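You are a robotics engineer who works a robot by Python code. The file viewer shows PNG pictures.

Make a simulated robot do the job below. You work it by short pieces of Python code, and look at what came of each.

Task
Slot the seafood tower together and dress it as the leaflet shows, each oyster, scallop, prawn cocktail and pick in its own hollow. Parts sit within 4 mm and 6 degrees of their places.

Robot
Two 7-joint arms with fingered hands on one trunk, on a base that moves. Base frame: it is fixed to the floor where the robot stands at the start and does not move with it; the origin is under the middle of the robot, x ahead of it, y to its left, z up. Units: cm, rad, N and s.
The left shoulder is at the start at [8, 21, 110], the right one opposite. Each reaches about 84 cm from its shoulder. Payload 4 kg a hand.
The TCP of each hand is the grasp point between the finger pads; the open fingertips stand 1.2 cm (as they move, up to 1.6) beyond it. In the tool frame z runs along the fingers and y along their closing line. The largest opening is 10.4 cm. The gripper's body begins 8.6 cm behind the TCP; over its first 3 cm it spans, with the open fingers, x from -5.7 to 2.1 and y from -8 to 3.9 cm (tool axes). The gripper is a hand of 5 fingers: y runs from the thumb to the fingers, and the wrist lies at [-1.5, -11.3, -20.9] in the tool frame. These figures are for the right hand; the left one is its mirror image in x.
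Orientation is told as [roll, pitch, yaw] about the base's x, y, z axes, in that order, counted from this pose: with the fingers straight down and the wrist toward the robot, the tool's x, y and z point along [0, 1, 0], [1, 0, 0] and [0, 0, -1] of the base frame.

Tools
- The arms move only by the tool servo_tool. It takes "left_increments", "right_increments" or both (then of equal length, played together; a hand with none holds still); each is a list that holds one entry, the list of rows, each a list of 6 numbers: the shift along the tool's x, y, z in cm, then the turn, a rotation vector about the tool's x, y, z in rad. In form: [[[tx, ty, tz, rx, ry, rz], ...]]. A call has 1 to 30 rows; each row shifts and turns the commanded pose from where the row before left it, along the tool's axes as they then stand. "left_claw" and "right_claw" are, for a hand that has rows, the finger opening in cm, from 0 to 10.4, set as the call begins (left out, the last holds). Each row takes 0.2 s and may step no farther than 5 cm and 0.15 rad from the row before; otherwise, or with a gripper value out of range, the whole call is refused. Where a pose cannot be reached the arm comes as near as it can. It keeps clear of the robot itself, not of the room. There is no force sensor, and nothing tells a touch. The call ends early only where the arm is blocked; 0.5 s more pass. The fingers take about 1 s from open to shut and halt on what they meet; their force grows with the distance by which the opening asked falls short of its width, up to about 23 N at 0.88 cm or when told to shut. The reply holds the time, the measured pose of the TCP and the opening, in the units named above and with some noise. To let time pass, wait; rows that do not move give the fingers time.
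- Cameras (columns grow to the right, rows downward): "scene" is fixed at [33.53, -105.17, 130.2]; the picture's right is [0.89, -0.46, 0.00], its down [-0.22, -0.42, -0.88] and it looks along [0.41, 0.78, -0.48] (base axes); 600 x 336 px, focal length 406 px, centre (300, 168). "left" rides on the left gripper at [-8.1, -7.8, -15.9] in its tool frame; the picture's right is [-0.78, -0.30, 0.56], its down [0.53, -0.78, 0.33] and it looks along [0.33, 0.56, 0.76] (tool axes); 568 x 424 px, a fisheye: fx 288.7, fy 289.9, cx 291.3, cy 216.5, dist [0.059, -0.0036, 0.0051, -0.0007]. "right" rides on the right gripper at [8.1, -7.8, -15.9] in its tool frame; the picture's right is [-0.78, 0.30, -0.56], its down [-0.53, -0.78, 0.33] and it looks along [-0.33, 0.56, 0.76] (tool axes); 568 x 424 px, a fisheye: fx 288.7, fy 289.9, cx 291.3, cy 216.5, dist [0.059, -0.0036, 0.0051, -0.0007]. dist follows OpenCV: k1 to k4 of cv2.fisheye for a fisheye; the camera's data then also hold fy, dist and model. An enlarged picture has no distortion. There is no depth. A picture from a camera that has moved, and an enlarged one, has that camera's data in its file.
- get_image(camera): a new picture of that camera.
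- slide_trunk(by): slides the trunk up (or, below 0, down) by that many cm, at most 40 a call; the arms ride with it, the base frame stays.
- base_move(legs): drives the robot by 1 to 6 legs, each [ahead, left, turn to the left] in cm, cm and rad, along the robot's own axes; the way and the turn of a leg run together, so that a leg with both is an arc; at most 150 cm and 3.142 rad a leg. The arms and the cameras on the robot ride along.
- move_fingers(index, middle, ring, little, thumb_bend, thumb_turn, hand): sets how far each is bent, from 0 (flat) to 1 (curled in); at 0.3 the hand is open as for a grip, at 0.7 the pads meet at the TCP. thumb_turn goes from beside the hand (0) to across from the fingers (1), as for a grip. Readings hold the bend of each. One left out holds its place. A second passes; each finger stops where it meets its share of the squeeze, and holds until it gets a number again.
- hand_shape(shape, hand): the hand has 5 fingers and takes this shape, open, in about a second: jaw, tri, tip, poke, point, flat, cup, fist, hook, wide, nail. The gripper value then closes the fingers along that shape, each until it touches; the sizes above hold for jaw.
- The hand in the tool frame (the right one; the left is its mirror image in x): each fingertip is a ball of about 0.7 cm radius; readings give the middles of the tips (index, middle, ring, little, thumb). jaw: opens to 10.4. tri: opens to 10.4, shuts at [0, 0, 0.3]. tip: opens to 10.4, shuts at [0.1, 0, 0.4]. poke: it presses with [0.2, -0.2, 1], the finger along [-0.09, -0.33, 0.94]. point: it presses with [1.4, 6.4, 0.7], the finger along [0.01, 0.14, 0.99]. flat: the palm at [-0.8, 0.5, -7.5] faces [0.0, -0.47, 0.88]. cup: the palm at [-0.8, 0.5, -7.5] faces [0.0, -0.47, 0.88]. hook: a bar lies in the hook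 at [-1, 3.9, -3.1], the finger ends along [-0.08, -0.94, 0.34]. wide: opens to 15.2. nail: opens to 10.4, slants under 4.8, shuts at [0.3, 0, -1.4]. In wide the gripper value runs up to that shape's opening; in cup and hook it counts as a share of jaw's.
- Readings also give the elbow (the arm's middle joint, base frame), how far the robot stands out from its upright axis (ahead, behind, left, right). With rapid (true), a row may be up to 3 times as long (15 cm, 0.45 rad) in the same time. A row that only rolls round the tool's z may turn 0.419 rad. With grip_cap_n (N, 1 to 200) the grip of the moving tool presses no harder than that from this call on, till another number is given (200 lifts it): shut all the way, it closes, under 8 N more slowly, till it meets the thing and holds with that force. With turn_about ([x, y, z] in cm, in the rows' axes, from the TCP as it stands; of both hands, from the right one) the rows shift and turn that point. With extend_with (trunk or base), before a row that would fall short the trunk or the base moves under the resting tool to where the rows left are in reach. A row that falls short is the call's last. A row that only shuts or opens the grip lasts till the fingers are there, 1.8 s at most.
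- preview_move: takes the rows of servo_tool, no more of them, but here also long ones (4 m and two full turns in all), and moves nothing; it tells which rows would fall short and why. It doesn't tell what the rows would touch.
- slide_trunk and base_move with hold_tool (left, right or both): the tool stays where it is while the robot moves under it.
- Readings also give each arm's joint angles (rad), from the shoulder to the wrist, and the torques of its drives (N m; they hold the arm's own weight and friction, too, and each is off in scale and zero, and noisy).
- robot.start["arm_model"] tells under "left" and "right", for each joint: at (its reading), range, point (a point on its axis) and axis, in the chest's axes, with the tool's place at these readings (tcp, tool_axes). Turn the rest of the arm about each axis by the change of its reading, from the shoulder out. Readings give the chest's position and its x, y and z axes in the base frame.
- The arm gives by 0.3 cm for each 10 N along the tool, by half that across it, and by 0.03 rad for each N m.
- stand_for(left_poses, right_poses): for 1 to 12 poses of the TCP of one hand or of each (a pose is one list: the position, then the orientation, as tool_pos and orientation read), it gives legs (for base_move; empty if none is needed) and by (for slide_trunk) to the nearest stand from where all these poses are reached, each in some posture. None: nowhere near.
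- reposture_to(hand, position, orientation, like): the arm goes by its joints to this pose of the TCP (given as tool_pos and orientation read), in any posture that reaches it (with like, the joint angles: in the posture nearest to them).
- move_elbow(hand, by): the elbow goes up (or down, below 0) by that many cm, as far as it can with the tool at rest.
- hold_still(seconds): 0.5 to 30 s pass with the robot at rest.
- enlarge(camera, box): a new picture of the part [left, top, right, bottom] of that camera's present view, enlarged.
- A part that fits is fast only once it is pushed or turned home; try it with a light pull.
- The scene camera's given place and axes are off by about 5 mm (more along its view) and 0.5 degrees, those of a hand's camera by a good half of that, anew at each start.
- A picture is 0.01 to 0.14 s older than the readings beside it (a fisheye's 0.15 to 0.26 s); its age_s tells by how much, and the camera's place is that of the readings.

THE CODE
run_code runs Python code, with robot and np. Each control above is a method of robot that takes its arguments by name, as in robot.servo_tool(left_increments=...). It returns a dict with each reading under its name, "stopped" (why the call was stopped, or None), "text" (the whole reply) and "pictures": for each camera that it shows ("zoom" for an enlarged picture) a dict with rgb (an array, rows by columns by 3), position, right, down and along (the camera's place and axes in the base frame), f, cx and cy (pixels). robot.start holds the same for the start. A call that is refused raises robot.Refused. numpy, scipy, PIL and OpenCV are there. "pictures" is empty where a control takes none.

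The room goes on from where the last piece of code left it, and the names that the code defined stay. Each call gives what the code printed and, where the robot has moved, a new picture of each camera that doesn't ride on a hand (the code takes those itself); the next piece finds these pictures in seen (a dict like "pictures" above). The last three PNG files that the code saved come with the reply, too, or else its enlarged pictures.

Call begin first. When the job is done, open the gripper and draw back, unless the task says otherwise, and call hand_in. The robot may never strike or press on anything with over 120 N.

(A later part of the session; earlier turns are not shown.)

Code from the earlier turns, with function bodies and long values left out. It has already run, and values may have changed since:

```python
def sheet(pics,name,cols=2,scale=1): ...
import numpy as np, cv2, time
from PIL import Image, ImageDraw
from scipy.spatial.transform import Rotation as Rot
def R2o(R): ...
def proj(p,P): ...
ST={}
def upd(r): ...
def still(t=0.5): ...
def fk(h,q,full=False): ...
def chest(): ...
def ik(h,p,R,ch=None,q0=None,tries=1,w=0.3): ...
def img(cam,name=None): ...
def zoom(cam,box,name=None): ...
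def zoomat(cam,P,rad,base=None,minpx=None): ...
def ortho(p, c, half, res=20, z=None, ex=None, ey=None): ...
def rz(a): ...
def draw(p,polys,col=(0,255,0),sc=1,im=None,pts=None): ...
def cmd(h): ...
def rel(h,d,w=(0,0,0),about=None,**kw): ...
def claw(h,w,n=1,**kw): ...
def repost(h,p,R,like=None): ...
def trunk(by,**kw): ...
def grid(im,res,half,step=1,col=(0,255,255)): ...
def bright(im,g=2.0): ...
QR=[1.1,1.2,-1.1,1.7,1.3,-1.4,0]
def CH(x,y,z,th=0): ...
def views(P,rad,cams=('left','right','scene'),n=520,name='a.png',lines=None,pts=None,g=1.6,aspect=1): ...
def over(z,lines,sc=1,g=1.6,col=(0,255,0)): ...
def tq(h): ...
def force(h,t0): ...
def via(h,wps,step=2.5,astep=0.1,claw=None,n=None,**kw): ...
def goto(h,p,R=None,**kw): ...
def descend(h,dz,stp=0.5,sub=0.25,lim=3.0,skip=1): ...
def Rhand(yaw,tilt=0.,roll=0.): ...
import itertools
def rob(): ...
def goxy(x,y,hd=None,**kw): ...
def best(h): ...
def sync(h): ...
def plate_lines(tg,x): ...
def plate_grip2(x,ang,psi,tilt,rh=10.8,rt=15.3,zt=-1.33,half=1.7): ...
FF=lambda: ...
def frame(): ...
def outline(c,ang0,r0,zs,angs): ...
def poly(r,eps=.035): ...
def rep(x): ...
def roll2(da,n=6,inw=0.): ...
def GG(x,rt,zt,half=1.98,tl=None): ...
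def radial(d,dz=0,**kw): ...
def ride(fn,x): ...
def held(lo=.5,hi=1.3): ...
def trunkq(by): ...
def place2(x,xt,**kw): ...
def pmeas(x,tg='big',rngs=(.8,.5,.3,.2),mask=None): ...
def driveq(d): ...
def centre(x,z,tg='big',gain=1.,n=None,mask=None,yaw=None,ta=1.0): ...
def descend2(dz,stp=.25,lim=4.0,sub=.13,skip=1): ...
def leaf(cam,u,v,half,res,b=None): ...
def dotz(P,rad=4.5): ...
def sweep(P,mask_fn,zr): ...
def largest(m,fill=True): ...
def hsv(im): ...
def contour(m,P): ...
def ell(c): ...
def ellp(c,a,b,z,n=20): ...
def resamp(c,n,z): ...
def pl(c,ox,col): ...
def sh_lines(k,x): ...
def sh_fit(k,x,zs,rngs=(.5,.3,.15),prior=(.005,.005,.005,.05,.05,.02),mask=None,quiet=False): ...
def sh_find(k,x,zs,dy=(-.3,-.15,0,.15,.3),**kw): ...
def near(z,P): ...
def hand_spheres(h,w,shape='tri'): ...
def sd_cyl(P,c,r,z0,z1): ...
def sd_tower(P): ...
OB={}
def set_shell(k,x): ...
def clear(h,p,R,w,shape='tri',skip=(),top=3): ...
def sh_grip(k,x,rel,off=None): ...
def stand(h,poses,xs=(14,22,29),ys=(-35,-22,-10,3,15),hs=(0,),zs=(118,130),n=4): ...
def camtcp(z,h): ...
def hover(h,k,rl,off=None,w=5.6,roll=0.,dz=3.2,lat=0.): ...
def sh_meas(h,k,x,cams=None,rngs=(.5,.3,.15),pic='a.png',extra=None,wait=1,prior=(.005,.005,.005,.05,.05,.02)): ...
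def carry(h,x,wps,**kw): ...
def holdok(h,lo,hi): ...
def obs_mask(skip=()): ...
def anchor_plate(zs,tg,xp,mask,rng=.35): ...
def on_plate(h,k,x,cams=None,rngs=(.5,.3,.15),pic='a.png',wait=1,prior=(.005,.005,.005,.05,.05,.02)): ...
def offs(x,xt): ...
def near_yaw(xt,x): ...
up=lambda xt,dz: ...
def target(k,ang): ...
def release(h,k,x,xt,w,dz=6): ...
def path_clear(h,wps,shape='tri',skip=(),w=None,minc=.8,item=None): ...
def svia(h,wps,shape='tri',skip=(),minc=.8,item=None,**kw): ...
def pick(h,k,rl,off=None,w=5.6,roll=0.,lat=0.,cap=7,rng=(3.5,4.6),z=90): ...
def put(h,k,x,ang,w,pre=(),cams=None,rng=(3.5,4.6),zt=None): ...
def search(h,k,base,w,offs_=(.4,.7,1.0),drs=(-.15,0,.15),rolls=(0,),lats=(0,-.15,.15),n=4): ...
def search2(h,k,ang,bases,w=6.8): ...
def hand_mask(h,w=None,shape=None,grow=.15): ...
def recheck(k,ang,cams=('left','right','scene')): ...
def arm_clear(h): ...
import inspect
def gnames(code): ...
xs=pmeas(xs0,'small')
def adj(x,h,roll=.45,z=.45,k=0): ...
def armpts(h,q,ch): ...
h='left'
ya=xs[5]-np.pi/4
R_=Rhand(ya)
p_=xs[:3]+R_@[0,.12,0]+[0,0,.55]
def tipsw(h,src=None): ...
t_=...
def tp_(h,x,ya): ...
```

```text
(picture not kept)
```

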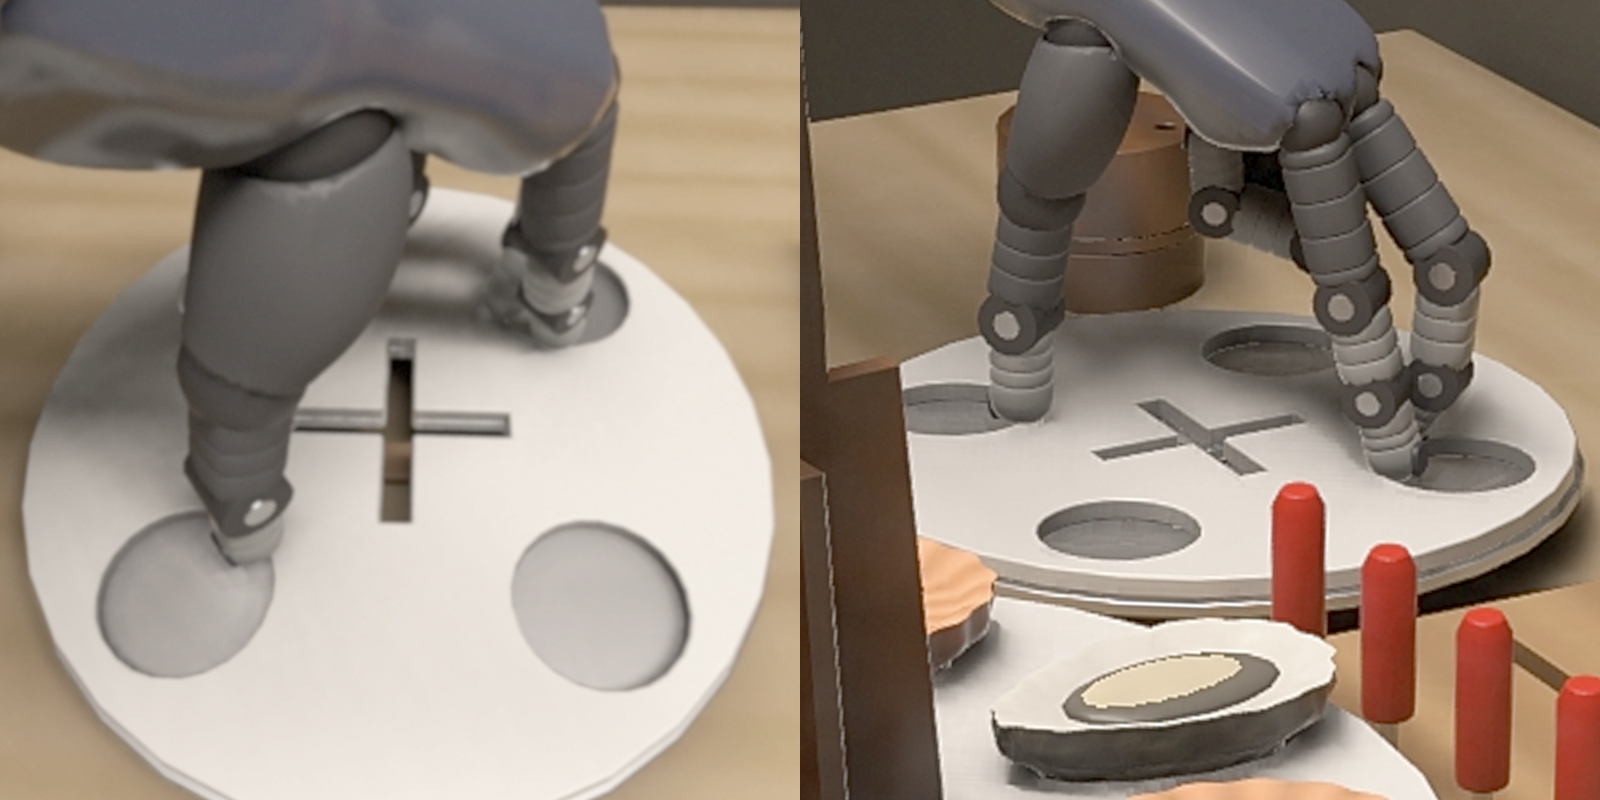

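```python
claw(h,10.4); still(); print(ST[h+'_opening'],tp_(h,xs,ya),force(h,t_).round(1))
rel(h,[0,0,-.75],n=3); print(tp_(h,xs,ya),force(h,t_).round(1))
claw(h,0,grip_cap_n=3); still(); print(ST[h+'_opening'],tp_(h,xs,ya),force(h,t_).round(1))
for i in range(2):
    rel(h,[0,0,-.25],n=2); print(ST[h+'_opening'],tp_(h,xs,ya),force(h,t_).round(1))
claw(h,0,grip_cap_n=23); still(); print('shut',ST[h+'_opening'],tp_(h,xs,ya),force(h,t_).round(1))
for d_ in(.5,.3,.3,.3):
    rel(h,[0,0,d_],n=2); print(ST[h+'_opening'],tp_(h,xs,ya),force(h,t_).round(1))
    if ST[h+'_opening']<8.3: claw(h,10.4); break
x1=pmeas(xs+[0,0,.2,0,0,0],'small',(.5,.35,.2),hand_mask(h))
views(xs[:3]+[0,0,1],10,cams=('left','scene'),n=800)
```

```text
9.72 [[6.06, -0.82, 0.59], [6.12, 1.02, 0.51], [-5.68, 0.07, 0.79]] [ 0.5 -0.2 -0.3]
[[6.08, -0.81, 0.28], [6.04, 0.98, 0.22], [-5.66, 0.05, 0.29]] [0.1 0.3 5.5]
9.21 [[5.71, -0.83, 0.26], [5.56, 0.92, 0.22], [-5.27, -0.05, 0.2]] [ 2.6 -1.2  4.6]
9.13 [[5.45, -0.9, 0.22], [5.41, 0.71, 0.35], [-5.25, -0.05, 0.18]] [0.3 0.2 9.1]
9.17 [[5.42, -0.92, 0.17], [5.38, 0.7, 0.3], [-5.28, -0.05, 0.1]] [-0.5  0.9 13.3]
shut 8.88 [[5.37, -0.79, 0.41], [5.34, 0.96, 0.43], [-5.27, -0.01, 0.33]] [ 0.2 -0.  11.9]
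8.91 [[5.52, -0.73, 0.26], [5.48, 0.98, 0.29], [-5.09, 0.02, 0.23]] [ 1.8 -1.9  4.2]
8.92 [[5.43, -0.82, 0.28], [5.31, 0.86, 0.33], [-5.12, 0.02, 0.36]] [ 1.7 -0.8  0.8]
8.77 [[5.09, -0.92, 0.49], [5.11, 0.85, 0.46], [-4.92, -0.09, 0.54]] [ 1.3 -0.7  1.7]
8.41 [[4.79, -0.85, 0.65], [4.9, 0.75, 0.63], [-4.3, -0.02, 0.76]] [ 0.5 -1.7  1.8]
 fit small [82.497 23.912 77.324] [-0.0016, -0.0031, 0.1184] med 0.034 in 0.59 [67, 73, 73]
at 1124 s; pictures: scene, none.png, a.png
```

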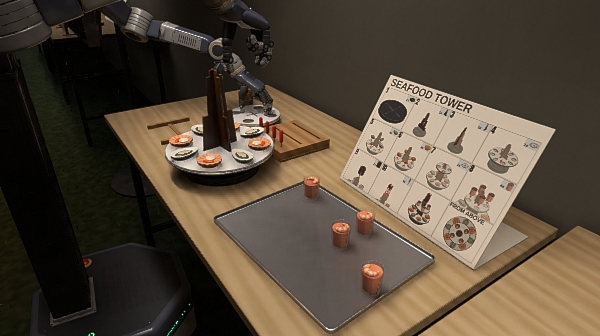

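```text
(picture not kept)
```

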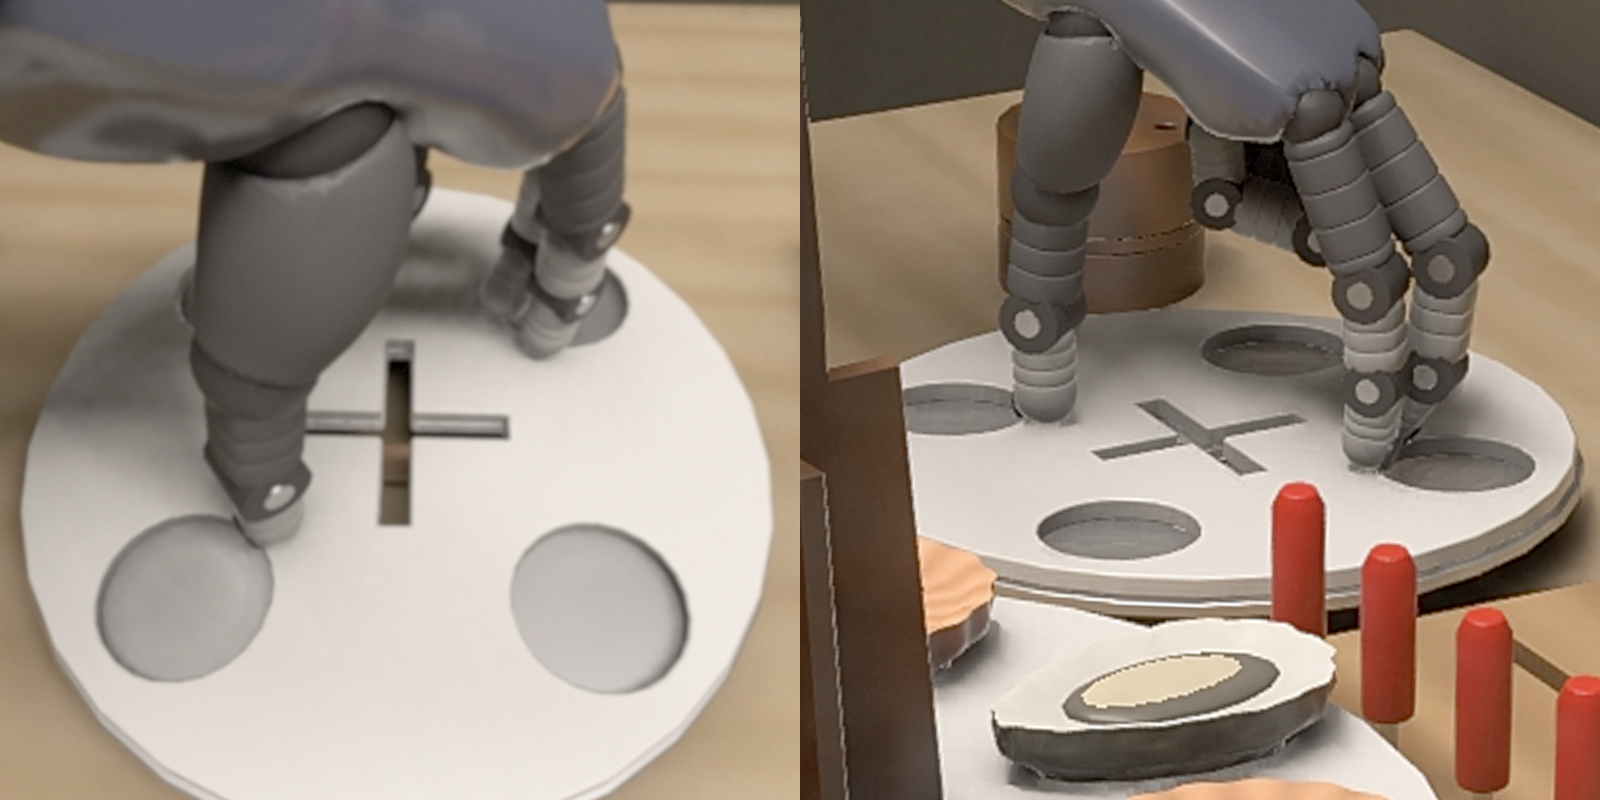

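```python
rel(h,[0,0,1],n=2); claw(h,8,grip_cap_n=10); rel(h,[0,0,8],step=2)
AMl=robot.start['arm_model']['left']
print([ (np.round(j['range'],2).tolist()) for j in AMl['joints']] if 'joints' in AMl else {k_:v_ for k_,v_ in AMl.items()})
svia(h,[(np.array([66,30,97.]),Rhand(-.3))],step=2.5)
FB={}
for b in(.3,.45,.6,.7,.8,.9):
    r=upd(robot.move_fingers(index=b,middle=b,ring=b,little=b,thumb_bend=.3,hand='left')); FB[b]=np.array(ST['left_fingertips']); print(b,ST['left_fingertips'])
r=upd(robot.hand_shape(shape='hook',hand='left')); print(ST['left_bend'],ST['left_fingertips'],ST['left_opening'])
views(cmd('left')[0]+[2,0,4],9,cams=('right','scene'),n=800)
```

```text
{'at': [-0.6634, 1.27723, 0.42115, 1.58389, -0.71873, -2.01394, -0.18605], 'range': [[-1.8675, 1.8675], [-1.15192, 2.16421], [-2.56563, 2.56563], [0.03491, 2.56563], [-2.86234, 2.86234], [-2.00713, 2.00713], [-3.00197, 3.00197]], 'point': [[7.73, 21.18, 7.0], [7.74, 21.17, 0.0], [14.54, 15.86, -2.58], [29.47, 3.15, -10.36], [32.25, 5.94, -1.38], [41.39, 9.37, 16.54], [45.62, 9.37, 10.96]], 'axis': [[-0.0023, 0.0015, 1.0], [-0.6159, -0.7879, -0.0003], [-0.7548, 0.5899, 0.2868], [-0.4698, -0.7913, 0.3914], [-0.4479, -0.1684, -0.8781], [0.1474, -0.9826, 0.1133], [-0.6046, 0.0011, 0.7965]], 'slides': [False, False, False, False, False, False, False], 'tcp': [52.81, 7.84, -4.34], 'tool_axes': [[-0.0001, 1.0, -0.0015], [1.0, 0.0001, 0.0036], [0.0036, -0.0015, -1.0]]}
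0.3 [[-0.58, 4.6, 0.51], [1.09, 5.96, 0.42], [2.7, -0.51, -4.32], [3.74, -0.69, -5.25], [0.18, -5.82, 0.11]]
0.45 [[-0.69, 4.59, 0.53], [1.13, 4.07, 0.46], [2.68, 0.11, -2.93], [3.74, -0.21, -4.07], [0.2, -5.91, 0.08]]
0.6 [[-0.56, 2.28, 0.52], [1.11, 2.24, 0.45], [2.83, 0.49, -2.08], [3.86, 0.22, -3.19], [0.2, -6.03, 0.12]]
0.7 [[-0.66, 0.98, 0.34], [1.11, 1.15, 0.46], [2.63, -0.53, -2.06], [3.64, -0.46, -3.12], [0.2, -6.03, 0.12]]
0.8 [[-0.5, -0.33, -0.31], [1.0, -0.62, -0.56], [2.69, -1.13, -1.96], [3.44, -0.87, -2.87], [0.19, -5.88, 0.1]]
0.9 [[-0.38, -1.1, -0.97], [1.05, -1.53, -1.8], [2.43, -1.9, -3.11], [3.16, -1.58, -3.95], [0.19, -5.99, 0.04]]
[0.59, 0.51, 0.55, 0.63, 0.79, 0.18] [[-0.78, 3.37, -1.58], [1.01, 3.78, -1.03], [2.81, 3.37, -1.4], [4.69, 2.53, -2.79], [-4.81, 4.86, -4.2]] 4.0
at 1139 s; pictures: scene, a.png
```

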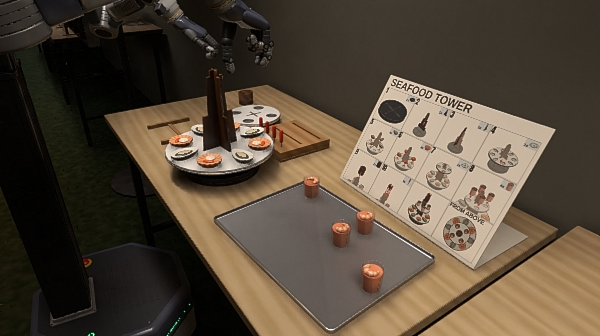

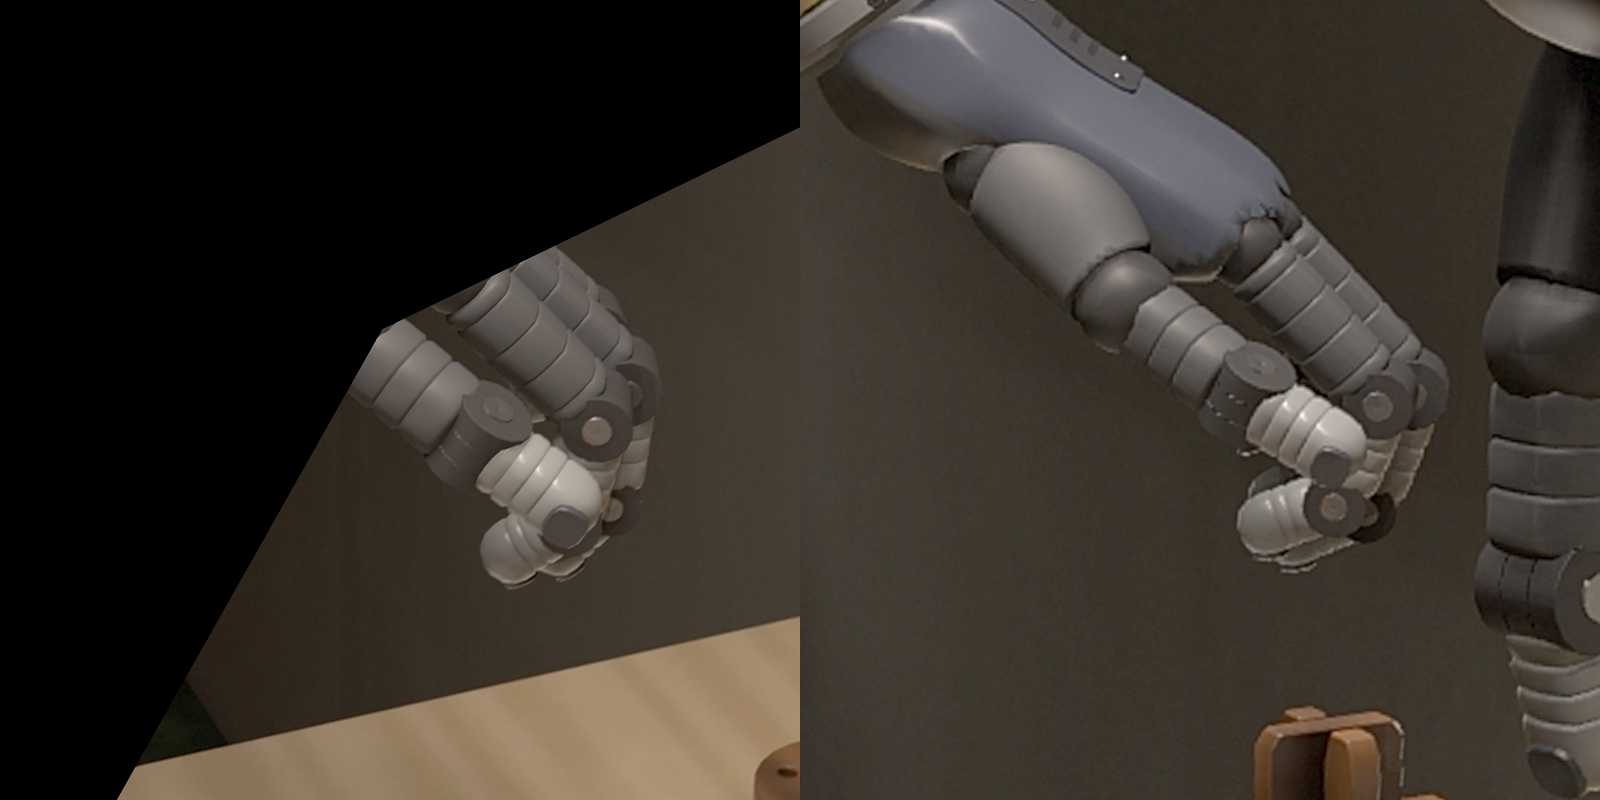

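```python
r=upd(robot.hand_shape(shape='tri',hand='left')); claw('left',4)
sc=img('scene'); rb=rob()
L_=[np.array([[rb[0]+R_*np.cos(a),rb[1]+R_*np.sin(a),z_] for a in np.linspace(0,2*np.pi,40)]) for R_,z_ in((30,2),(30,20))]
L_+=[np.array([[41,50,0],[41,50,72.]]),np.array([[rb[0],rb[1],0],[rb[0],rb[1],130]])]
z1=zoom('scene',[0,130,300,336]); z2=zoom('scene',[0,0,300,168])
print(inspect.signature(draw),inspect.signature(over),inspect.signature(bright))
def ov(z,L_,g=2.2):
    im_=Image.fromarray((255*(z['rgb']/255.)**(1/g)).astype(np.uint8)); d_=ImageDraw.Draw(im_)
    for l in L_: d_.line([tuple(u) for u in proj(z,l)],fill=(0,255,0))
    return im_.resize((im_.width*3//2,im_.height*3//2))
from PIL import Image,ImageDraw
a_,b_=ov(z1,L_),ov(z2,L_); im_=Image.new('RGB',(a_.width+b_.width,max(a_.height,b_.height))); im_.paste(a_,(0,0)); im_.paste(b_,(a_.width,0)); im_.save('a.png')
```

```text
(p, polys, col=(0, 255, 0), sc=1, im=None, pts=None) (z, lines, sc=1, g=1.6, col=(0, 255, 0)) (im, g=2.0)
at 1142 s; pictures: scene, a.png
```

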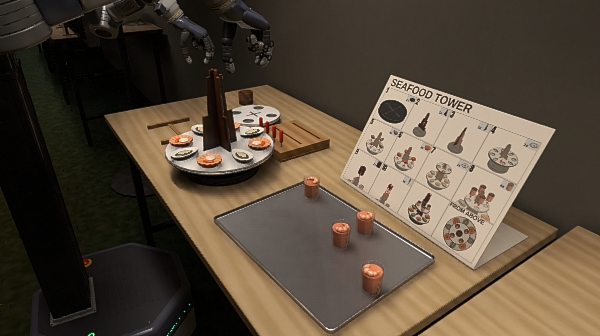

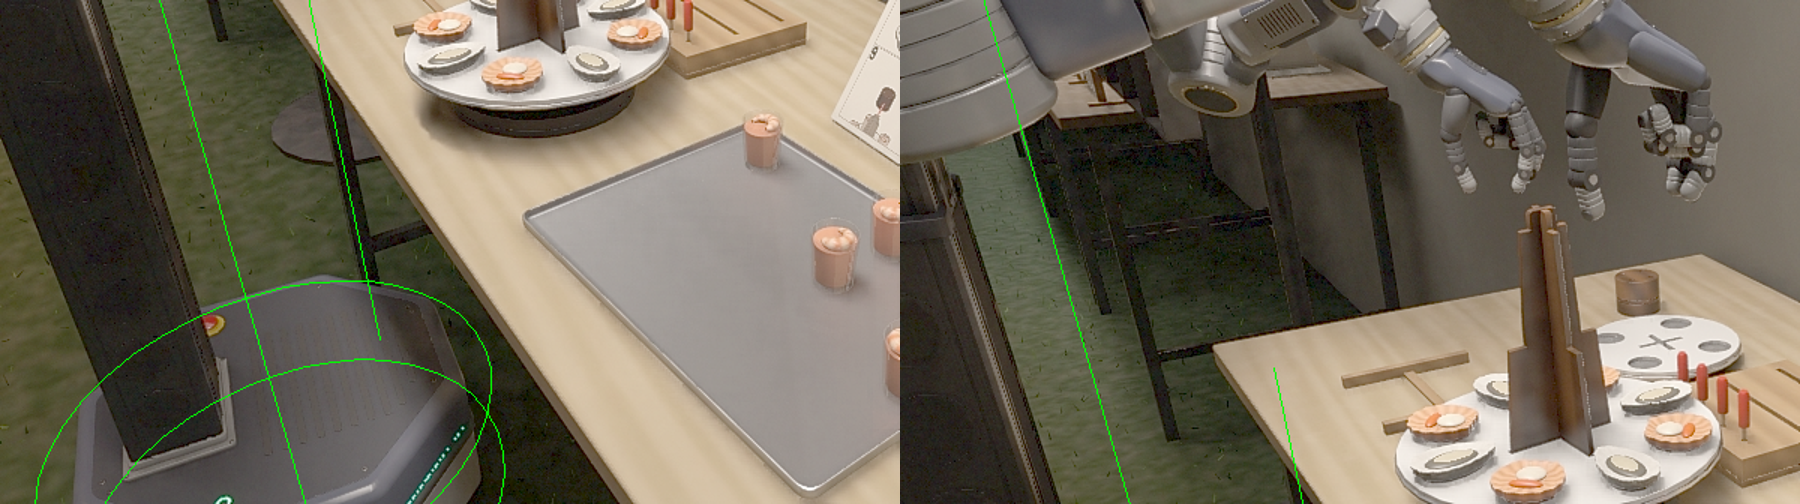

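```python
import time
def Tpose(x,a,psi,tl,r=8.5,z=-1.4,half=2.0):
    R=Rhand(a+np.pi+psi,tl); c=np.r_[r*np.cos(a),r*np.sin(a),z]; return x[:3]+c-R@[0,-half,.3],R
def Fpose(x,a,psi,tl,r=8.4,z=-1.4,tip=(0,-.4,-.4)):
    R=Rhand(a+psi,-tl); c=np.r_[r*np.cos(a),r*np.sin(a),z]; return x[:3]+c-R@np.array(tip),R
t1_=time.time(); res=[]
D=np.radians
cfgs=[]
for a in(142,165,187):
    for tl in(.7,):
        cfgs.append(('LT%d'%a,{'left':Tpose(xs,D(a),-.2 if a>150 else 0,tl),'right':Fpose(xs,D(a-180),.3,.1)}))
for a in(142,165,187):
    cfgs.append(('RT%d'%a,{'right':Tpose(xs,D(a),.3,.7),'left':Fpose(xs,D(a-180),-.2 if a>150 else 0,.1)}))
for name,T_ in cfgs:
    bestr=[]
    for st in itertools.product((28,36),(8,19),(112,124),(-.3,0,.3)):
        ch=CH(*st); row=[]; m=9
        for h_ in('left','right'):
            p_,R_=T_[h_]; sh=np.array(st[:3],float)+rz(st[3])@[7.7,21*(1 if h_=='left' else -1),0]; dd=np.linalg.norm(p_+R_@[0,-11.3,-20.9]-sh)
            if dd>57 or dd<25: m=-9; break
            q,e,mg,el=ik(h_,p_,R_,ch,QR); pts,A=armpts(h_,q,ch); m=min(m,mg-e)
            row+=[round(mg-e,2),round(float(OB['tower'](A).min()),1),np.round(el).astype(int).tolist()]
            if m<.05: break
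        if m>.05: bestr.append((round(m,2),st,row))
    bestr.sort(key=lambda r:-r[0]); print(name,time.time()-t1_)
    for r in bestr[:4]: print('  ',r)
```

```text
LT142 11.610207557678223
   (0.8, (28, 19, 124, 0.3), [1.05, 41.9, [31, 43, 94], 0.8, 8.0, [56, 3, 98]])
   (0.66, (28, 19, 112, 0), [0.83, 41.2, [31, 39, 82], 0.66, 0.0, [62, -4, 98]])
   (0.64, (36, 8, 124, 0.3), [0.9, 37.6, [35, 29, 94], 0.64, -0.2, [63, -4, 98]])
   (0.56, (28, 8, 112, 0.3), [1.08, 40.7, [31, 37, 83], 0.56, 1.1, [69, -7, 99]])
LT165 17.97718644142151
   (0.9, (28, 19, 124, 0.3), [0.98, 35.6, [29, 45, 94], 0.9, 6.6, [57, 3, 98]])
   (0.74, (28, 19, 112, 0.3), [0.85, 35.6, [29, 49, 83], 0.74, 0.2, [66, -5, 95]])
   (0.62, (28, 8, 112, 0.3), [0.62, 35.7, [28, 46, 86], 0.75, -0.3, [67, -6, 97]])
   (0.62, (36, 8, 112, 0.3), [0.71, 33.8, [29, 25, 84], 0.62, 3.7, [76, -10, 98]])
LT187 24.370906352996826
   (0.82, (28, 19, 112, 0.3), [0.82, 25.7, [24, 33, 84], 0.87, 0.6, [65, -4, 95]])
   (0.71, (28, 19, 124, 0.3), [0.71, 25.7, [27, 37, 94], 0.82, 3.8, [61, 1, 101]])
   (0.55, (28, 8, 112, 0.3), [0.55, 25.7, [31, 46, 87], 0.8, -0.0, [67, -5, 96]])
   (0.42, (28, 19, 112, 0), [0.42, 25.7, [44, 55, 87], 0.71, 2.5, [61, -1, 96]])
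RT142 30.679075002670288
   (0.61, (28, 19, 112, -0.3), [0.89, 35.0, [63, 47, 94], 0.61, 20.3, [41, 9, 87]])
   (0.59, (36, 19, 112, 0.3), [0.95, 35.0, [62, 46, 95], 0.59, 15.4, [37, 11, 86]])
   (0.58, (36, 19, 124, 0.3), [0.63, 35.0, [58, 41, 102], 0.58, 20.8, [40, 12, 98]])
   (0.51, (28, 8, 112, 0.3), [0.57, 33.5, [55, 36, 98], 0.51, 16.7, [43, 8, 88]])
RT165 38.96852207183838
   (0.99, (36, 19, 124, 0), [1.04, 36.6, [59, 44, 98], 0.99, 18.3, [39, -1, 94]])
   (0.83, (28, 8, 112, -0.3), [0.83, 36.0, [58, 41, 91], 0.86, 12.5, [43, -4, 87]])
   (0.82, (28, 8, 112, 0), [0.94, 36.2, [57, 42, 95], 0.82, 11.3, [43, -4, 84]])
   (0.75, (36, 19, 124, -0.3), [0.98, 36.3, [57, 42, 95], 0.75, 22.0, [32, 5, 96]])
RT187 47.93560171127319
   (0.86, (36, 8, 124, 0), [0.99, 33.4, [53, 35, 96], 0.86, 11.4, [39, -11, 94]])
   (0.78, (36, 8, 112, 0), [0.78, 36.1, [59, 46, 93], 0.85, 11.3, [35, -9, 83]])
   (0.75, (28, 8, 112, -0.3), [0.75, 35.2, [56, 40, 90], 1.22, 10.2, [39, -12, 84]])
   (0.7, (28, 19, 112, -0.3), [0.77, 36.1, [62, 49, 94], 0.7, 13.1, [26, 9, 85]])
at 1142 s; pictures: none, as the robot has not moved
```

```python
zl=zoomat('left',np.array([94,24,75.13]),22,img('left'))
o1=ortho(zl,np.array([92,24,75.13]),20,res=20)
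zs_=zoomat('scene',np.array([92,30,75.13]),22,img('scene'))
o2=ortho(zs_,np.array([92,24,75.13]),20,res=20)
sheet([grid(o1,20,20,2),grid(o2,20,20,2)],'a.png')
for a in(168,178):
    T_={'right':Tpose(xs,D(a),.1,.8),'left':Fpose(xs,D(a-180),0,.45,tip=(1.1,.3,.1))}; bestr=[]
    for st in itertools.product((30,36),(12,19),(116,122),(-.3,-.1,.11)):
        ch=CH(*st); row=[]; m=9; AA={}
        for h_ in('left','right'):
            p_,R_=T_[h_]; sh=np.array(st[:3],float)+rz(st[3])@[7.7,21*(1 if h_=='left' else -1),0]; dd=np.linalg.norm(p_+R_@[0,-11.3,-20.9]-sh)
            if dd>56 or dd<25: m=-9; break
            q,e,mg,el=ik(h_,p_,R_,ch,QR); pts,A=armpts(h_,q,ch); m=min(m,mg-e); AA[h_]=A
            row+=[round(mg-e,2),int(dd),round(float(OB['tower'](A).min()),1),np.round(el).astype(int).tolist()]
            if m<.05: break
        if m>.05: bestr.append((round(m,2),st,row,round(np.linalg.norm(AA['left'][:,None]-AA['right'][None],axis=2).min())))
    bestr.sort(key=lambda r:-r[0]); print(a)
    for r in bestr[:6]: print('  ',r)
```

```text
168
   (0.78, (36, 19, 122, -0.1), [0.78, 51, 37.2, [69, 45, 104], 0.81, 50, 22.2, [35, 4, 94]], 31)
   (0.74, (36, 19, 116, 0.11), [0.74, 54, 37.2, [68, 44, 103], 0.82, 43, 16.9, [38, 0, 87]], 29)
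   (0.71, (36, 19, 116, -0.1), [0.71, 49, 37.2, [72, 47, 103], 0.81, 45, 21.0, [34, 3, 88]], 31)
   (0.69, (30, 19, 116, -0.1), [0.69, 54, 37.2, [67, 42, 103], 0.74, 47, 24.1, [29, 8, 88]], 28)
   (0.69, (36, 19, 116, -0.3), [0.69, 45, 37.2, [74, 48, 103], 0.74, 47, 23.4, [31, 6, 88]], 31)
   (0.68, (36, 12, 122, 0.11), [0.74, 54, 37.1, [65, 40, 105], 0.68, 52, 18.5, [38, 3, 95]], 28)
178
   (0.75, (36, 12, 122, 0.11), [0.75, 54, 38.1, [65, 41, 105], 0.86, 49, 16.9, [39, -4, 93]], 31)
   (0.72, (36, 12, 116, 0.11), [0.72, 52, 38.1, [67, 43, 103], 0.86, 44, 16.0, [38, -5, 87]], 30)
   (0.72, (36, 19, 122, -0.3), [0.72, 47, 38.1, [71, 47, 103], 0.83, 48, 19.4, [33, 0, 93]], 35)
   (0.71, (30, 19, 116, -0.3), [0.71, 50, 38.1, [69, 46, 103], 0.75, 46, 20.7, [27, 6, 88]], 33)
   (0.71, (30, 19, 116, -0.1), [0.71, 54, 38.1, [67, 43, 103], 0.94, 44, 19.6, [30, 1, 87]], 32)
   (0.71, (36, 12, 122, -0.1), [0.75, 49, 38.1, [67, 43, 103], 0.71, 51, 18.6, [35, -1, 94]], 32)
at 1142 s; pictures: a.png
```

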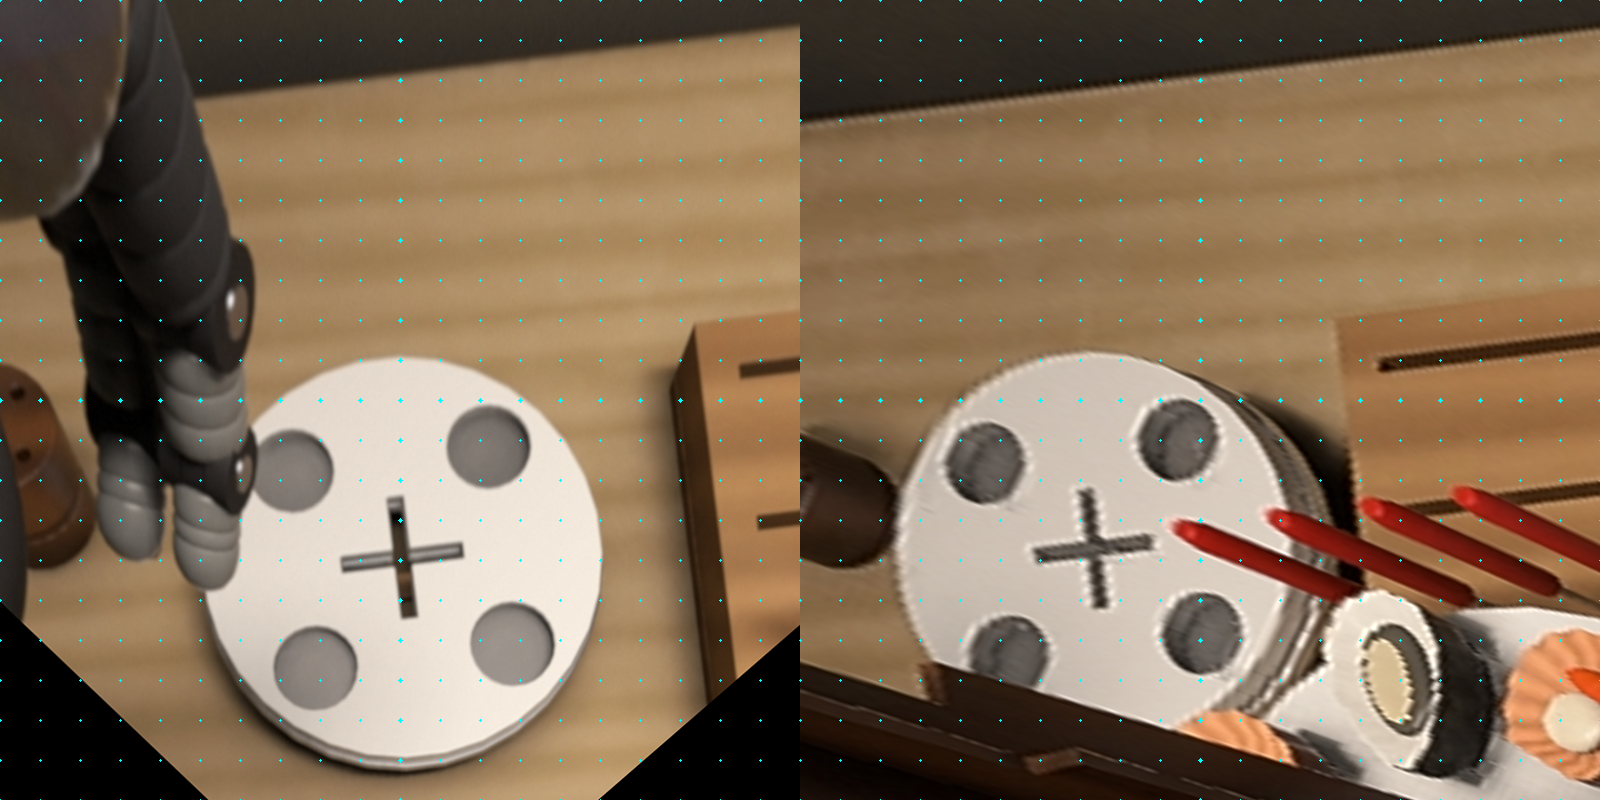

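```python
def mf(h,**kw):
    r=upd(robot.move_fingers(hand=h,**kw)); return r
r=upd(robot.hand_shape(shape='hook',hand='left'))
for i in range(2): mf('left',index=.72,middle=.72,ring=.72,little=.72)
print(ST['left_bend'],ST['left_fingertips'])
goto('left',np.array([70,26,97.]),Rhand(-.1,-.45),step=2,astep=.1); still()
p_,R_=best('left')
zs_=zoomat('scene',p_+[1,0,4],8,img('scene'))
o1=ortho(zs_,p_+R_@[-.6,0,0],8,res=50,ex=R_[:,1],ey=R_[:,2]); print(o1.shape)
sheet([grid(np.array(bright(o1,1.8)),50,8,1)],'a.png',cols=1)
print(ST['left_joint angles'],ST['left_elbow'])
```

```text
[0.71, 0.66, 0.71, 0.72, 0.78, 0.14] [[-0.67, 1.61, -0.68], [1.2, 1.58, 0.04], [2.72, 1.1, -0.68], [4.97, 0.8, -2.17], [-4.84, 4.86, -4.22]]
(800, 800, 3)
[0.487, 1.073, -1.244, 1.613, 0.911, -1.742, 0.82] [53.76, 51.89, 110.78]
at 1148 s; pictures: scene, a.png
```

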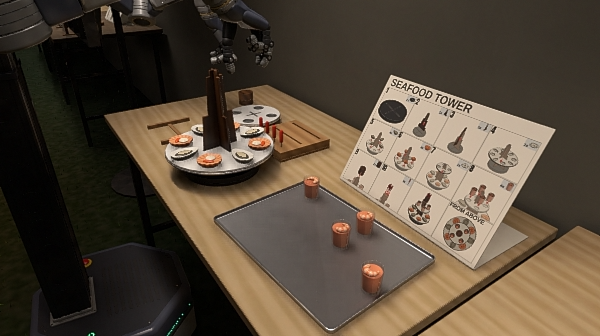

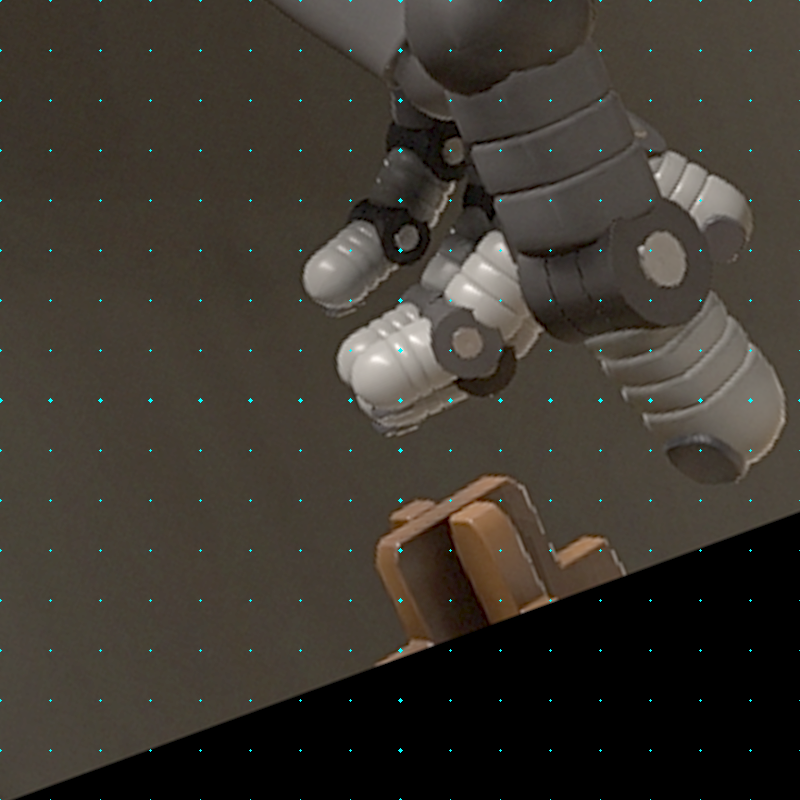

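```python
print(ST['left_bend'],ST['left_fingertips'])
svia('right',[(np.array([52,-18,110.]),Rhand(0.2,.3))],step=2.5,astep=.1); still(1)
print(ST['left_bend'],ST['left_fingertips'],ST['right_elbow'],ST['right_joint angles'])
def sideview(h,x0,name='a.png',cam='scene',half=8,off=(0,2,-3)):
    p_,R_=best(h); c_=p_+R_@np.array([x0,off[1],off[2]]); z_=zoomat(cam,c_,half*1.1,img(cam))
    o=ortho(z_,c_,half,res=50,ex=R_[:,1],ey=R_[:,2]); sheet([grid(np.array(bright(o,1.8)),50,half,1)],name,cols=1)
sideview('left',-.6,off=(0,0,-3))
```

```text
[0.75, 0.72, 0.72, 0.74, 0.78, 0.14] [[-0.5, -0.26, -0.52], [1.07, 0.35, -0.04], [2.67, 0.34, -0.3], [4.58, -0.05, -1.88], [-4.84, 4.86, -4.22]]
[0.72, 0.72, 0.72, 0.72, 0.78, 0.14] [[-0.47, 0.17, 0.11], [1.07, 0.35, -0.04], [2.67, 0.34, -0.3], [4.66, 0.29, -1.48], [-4.84, 4.86, -4.22]] [26.67, -17.57, 98.53] [1.883, 0.546, -0.518, 2.361, 1.501, -1.93, -0.328]
at 1151 s; pictures: scene, a.png
```

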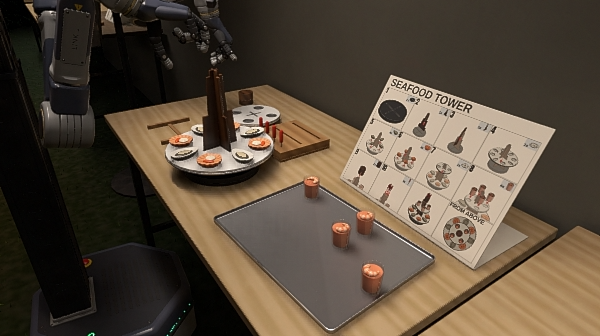

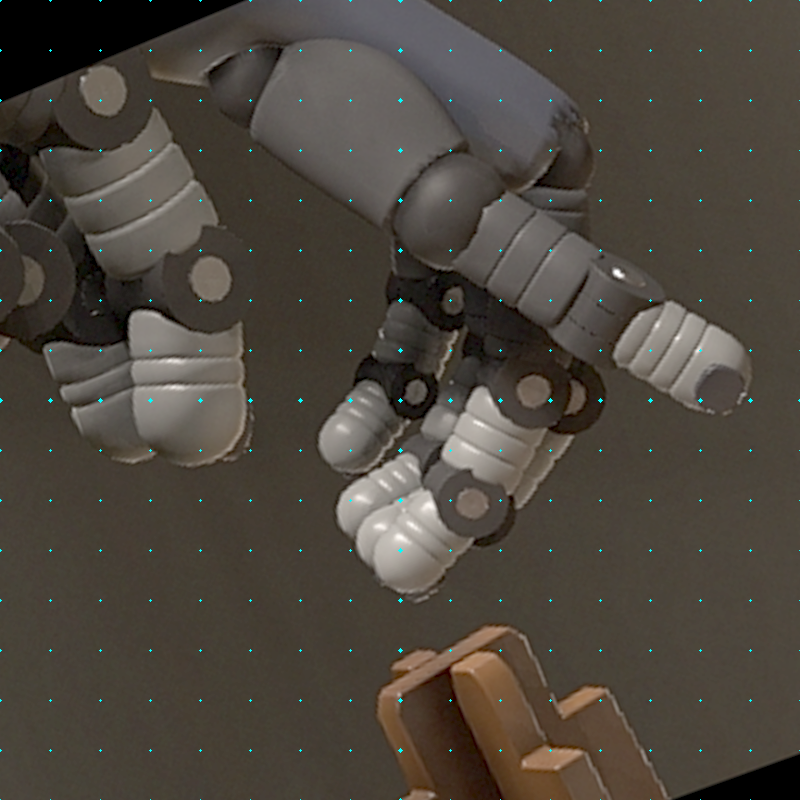

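```python
FT=np.array(ST['left_fingertips'])[:3]
def Fp(x,a,tl=.45,r=8.5,z=-1.4):
    Rr_=Rhand(0,-tl); Q=FT@Rr_.T; v=Q[2]-Q[0]
    ro=-np.arctan2(v[2],v[1]); Rr_=Rot.from_rotvec([ro*.8,0,0]).as_matrix()@Rr_; Q=FT@Rr_.T; v=Q[2]-Q[0]
    Rr_=rz(a+np.arctan2(v[0],v[1]))@Rr_; c=np.r_[r*np.cos(a),r*np.sin(a),z]
    return x[:3]+c-Rr_@FT.mean(0),Rr_
AN=D(175); AF=D(-5)
pF,RF=Fp(xs,AF); print(R2o(RF),((pF+FT@RF.T-xs[:3])@rz(AF)).round(2))
STD=(33,17,117,-.1)
def torel(T_,st=STD):
    rb=rob(); cz=chest()[0][2]; W=rz(rb[2]-st[3]); return np.r_[rb[:2],cz]+W@(T_[0]-np.array(st[:3])),W@T_[1]
trunk(14); still(1); sync('left'); sync('right'); print(chest()[0])
TLf=torel(Fp(xs,AF,r=11.5,z=3)); TRt=torel(Tpose(xs,AN,.1,.8,r=12,z=2)); print(TLf[0],TRt[0])
via('left',[TLf],step=2.5,astep=.1); print(ST['left_elbow'],ST['left_joint angles'])
via('right',[(np.array([58,5,116.]),Rhand(.3,.6)),TRt],step=2.5,astep=.1); print(ST['right_elbow'],ST['right_joint angles'],arm_clear('right'))
```

```text
[-0.083  0.449 -0.019] [[ 8.48 -1.58 -1.4 ]
 [ 8.54 -0.02 -1.46]
 [ 8.48  1.6  -1.34]]
trunk None  [24.25, 16.87, 139.06]
[ 24.25  16.85 139.06]
[ 83.904  27.854 102.512] [ 61.737  28.731 103.019]
[56.7, 46.84, 124.92] [0.274, 1.107, -1.143, 0.894, 0.895, -1.379, 0.637]
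Traceback (most recent call last):
  File "code162", line 15, in <module>
    via('right',[(np.array([58,5,116.]),Rhand(.3,.6)),TRt],step=2.5,astep=.1); print(ST['right_elbow'],ST['right_joint angles'],arm_clear('right'))
    ~~~^^^^^^^^^^^^^^^^^^^^^^^^^^^^^^^^^^^^^^^^^^^^^^^^^^^^^^^^^^^^^^^^^^^^^^
  File "code41", line 12, in via
    if np.abs(np.array(rows)[:,:3]).sum()>3 or np.abs(np.array(rows)[:,3:]).sum()>0.1: pre_rows(h,rows if len(rows)<=30 else path_rows(p0,Ra,W,10,.35))
                                                                                       ~~~~~~~~^^^^^^^^^^^^^^^^^^^^^^^^^^^^^^^^^^^^^^^^^^^^^^^^^^^^^^^^
  File "code41", line 7, in pre_rows
    raise RuntimeError('PREVIEW '+' | '.join(l for l in r['text'].split('\n') if 'fingertips' not in l))
RuntimeError: PREVIEW right hand would fall short: row 3, 4, 5, 6, 7, 8, 9, 10, 11, 12, 13, 14, 15, 16, 17, 18, 19, 20, 21, 22 (row 3: the arm would meet the robot's body; short by 1.0 cm and 0.017 rad; another posture of the arm reaches the last pose; with extend_with the robot looks for a place from which the rows are in reach)
at 1157 s; pictures: scene
```

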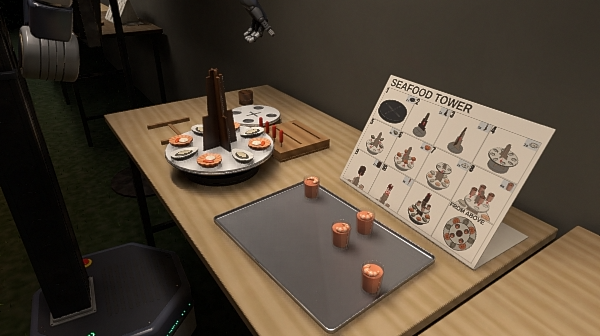

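```python
print(cmd('right')[0],ST['right_joint angles'],ST['right_elbow'])
svia('right',[(np.array([70,-16,120.]),Rhand(.2,.5))],step=2.5,astep=.1); print(ST['right_elbow'],ST['right_joint angles'],arm_clear('right'))
svia('right',[(np.array([66,10,112.]),Rhand(.2,.75)),TRt],step=2.5,astep=.1); print(ST['right_elbow'],ST['right_joint angles'],arm_clear('right'))
```

```text
[ 52.026 -18.193 124.109] [1.868, 0.541, -0.503, 2.361, 1.497, -1.939, -0.33] [27.29, -17.09, 112.46]
[32.7, -12.81, 110.2] [1.372, 0.344, -0.695, 2.122, 0.934, -1.365, -0.466] ((21.3, 'tower'), 110)
[19.65, 1.89, 112.62] [0.597, -0.473, -1.431, 1.475, -2.009, -0.777, 1.649] ((29.5, 'S4'), 112)
at 1166 s; pictures: scene
```

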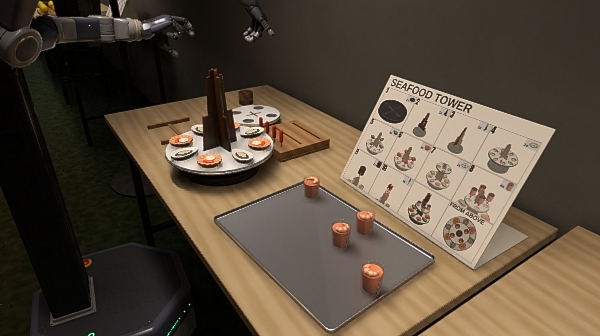

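```python
r=upd(robot.move_elbow(hand='right',by=2.5)); print(r['stopped'],ST['right_elbow'],ST['right_joint angles'])
claw('right',4.0); print(ST['right_fingertips'])
goxy(STD[0],STD[1],STD[3]); still(1); sync('left'); sync('right'); print(cmd('left')[0],cmd('right')[0],ST['right_elbow'],ST['left_elbow'],arm_clear('right'))
```

```text
None [18.06, 3.16, 113.54] [0.62, -0.538, -1.374, 1.475, -2.119, -0.714, 1.702]
[[0.91, 2.65, 0.36], [-0.9, 2.67, 0.4], [-2.45, -0.7, -5.56], [-3.54, -0.85, -6.23], [-0.02, -2.82, 0.26]]
drive None  [32.8, 17.18, -0.097]
[ 93.664  22.022 102.617] [ 71.65   25.228 103.097] [26.02, 4.1, 113.35] [68.49, 43.87, 124.82] ((23.5, 'tower'), 113)
at 1172 s; pictures: scene
```

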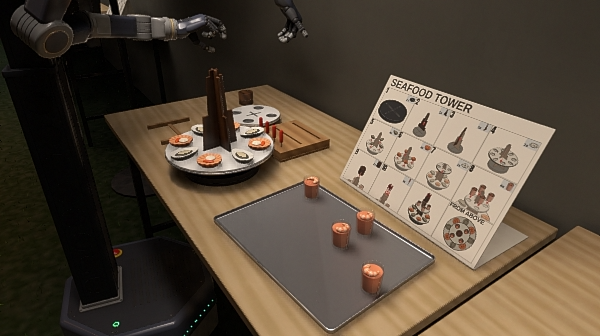

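```python
p_,R_=cmd('right'); ch=chest(); q,e,mg,el=ik('right',p_,R_,ch,QR); print(q,e,mg,el)
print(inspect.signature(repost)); print(ST['right_joint angles'])
q0=np.array(ST['right_joint angles'])
for t in np.linspace(0,1,6):
    qq=q0+(np.array(q)-q0)*t; o=fk('right',qq,True); print(t,(ch[0]+ch[1]@o[0]).round(1),(ch[0]+ch[1]@o[2][3]).round(1))
```

```text
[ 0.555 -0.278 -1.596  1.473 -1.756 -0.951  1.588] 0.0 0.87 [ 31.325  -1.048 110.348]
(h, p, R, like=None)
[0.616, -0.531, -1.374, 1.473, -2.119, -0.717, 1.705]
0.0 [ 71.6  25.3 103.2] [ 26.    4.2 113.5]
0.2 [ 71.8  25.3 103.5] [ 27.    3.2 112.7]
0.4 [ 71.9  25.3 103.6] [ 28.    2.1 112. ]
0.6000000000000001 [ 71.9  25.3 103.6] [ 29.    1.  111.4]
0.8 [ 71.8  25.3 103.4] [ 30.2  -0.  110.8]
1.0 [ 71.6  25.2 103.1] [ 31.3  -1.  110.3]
at 1172 s; pictures: none, as the robot has not moved
```

```python
qd=np.array(q)+.6*(np.array(q)-q0)
repost('right',p_,R_,like=qd); print(ST['right_elbow'],ST['right_joint angles'])
OB['cap']=lambda P:sd_cyl(P,np.array([85.5,41.2]),3.2,75,80)
def armall(h,dz=0):
    pts,A=armpts(h,ST[h+'_joint angles'],chest()); A=A+[0,0,dz]; return sorted((round(float(f_(A).min()),1),k_) for k_,f_ in OB.items())[:2],round(A[:,2].min(),1)
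print(armall('right',-22),armall('left',-22))
trunk(-15); still(); sync('left'); sync('right'); print(chest()[0],cmd('left')[0],cmd('right')[0])
views([75,24,85],24,cams=('left','right','scene'),n=600)
```

```text
repost None 
[33.36, -2.81, 109.31] [0.586, -0.197, -1.723, 1.477, -1.655, -1.037, 1.566]
([(12.2, 'S4'), (15.0, 'O1')], np.float64(87.7)) ([(24.0, 'cap'), (32.3, 'P0')], np.float64(102.8))
trunk None  [33.17, 17.08, 124.17]
[ 33.2   17.08 124.17] [93.641 22.035 87.597] [71.532 25.297 88.17 ]
at 1177 s; pictures: scene, a.png
```

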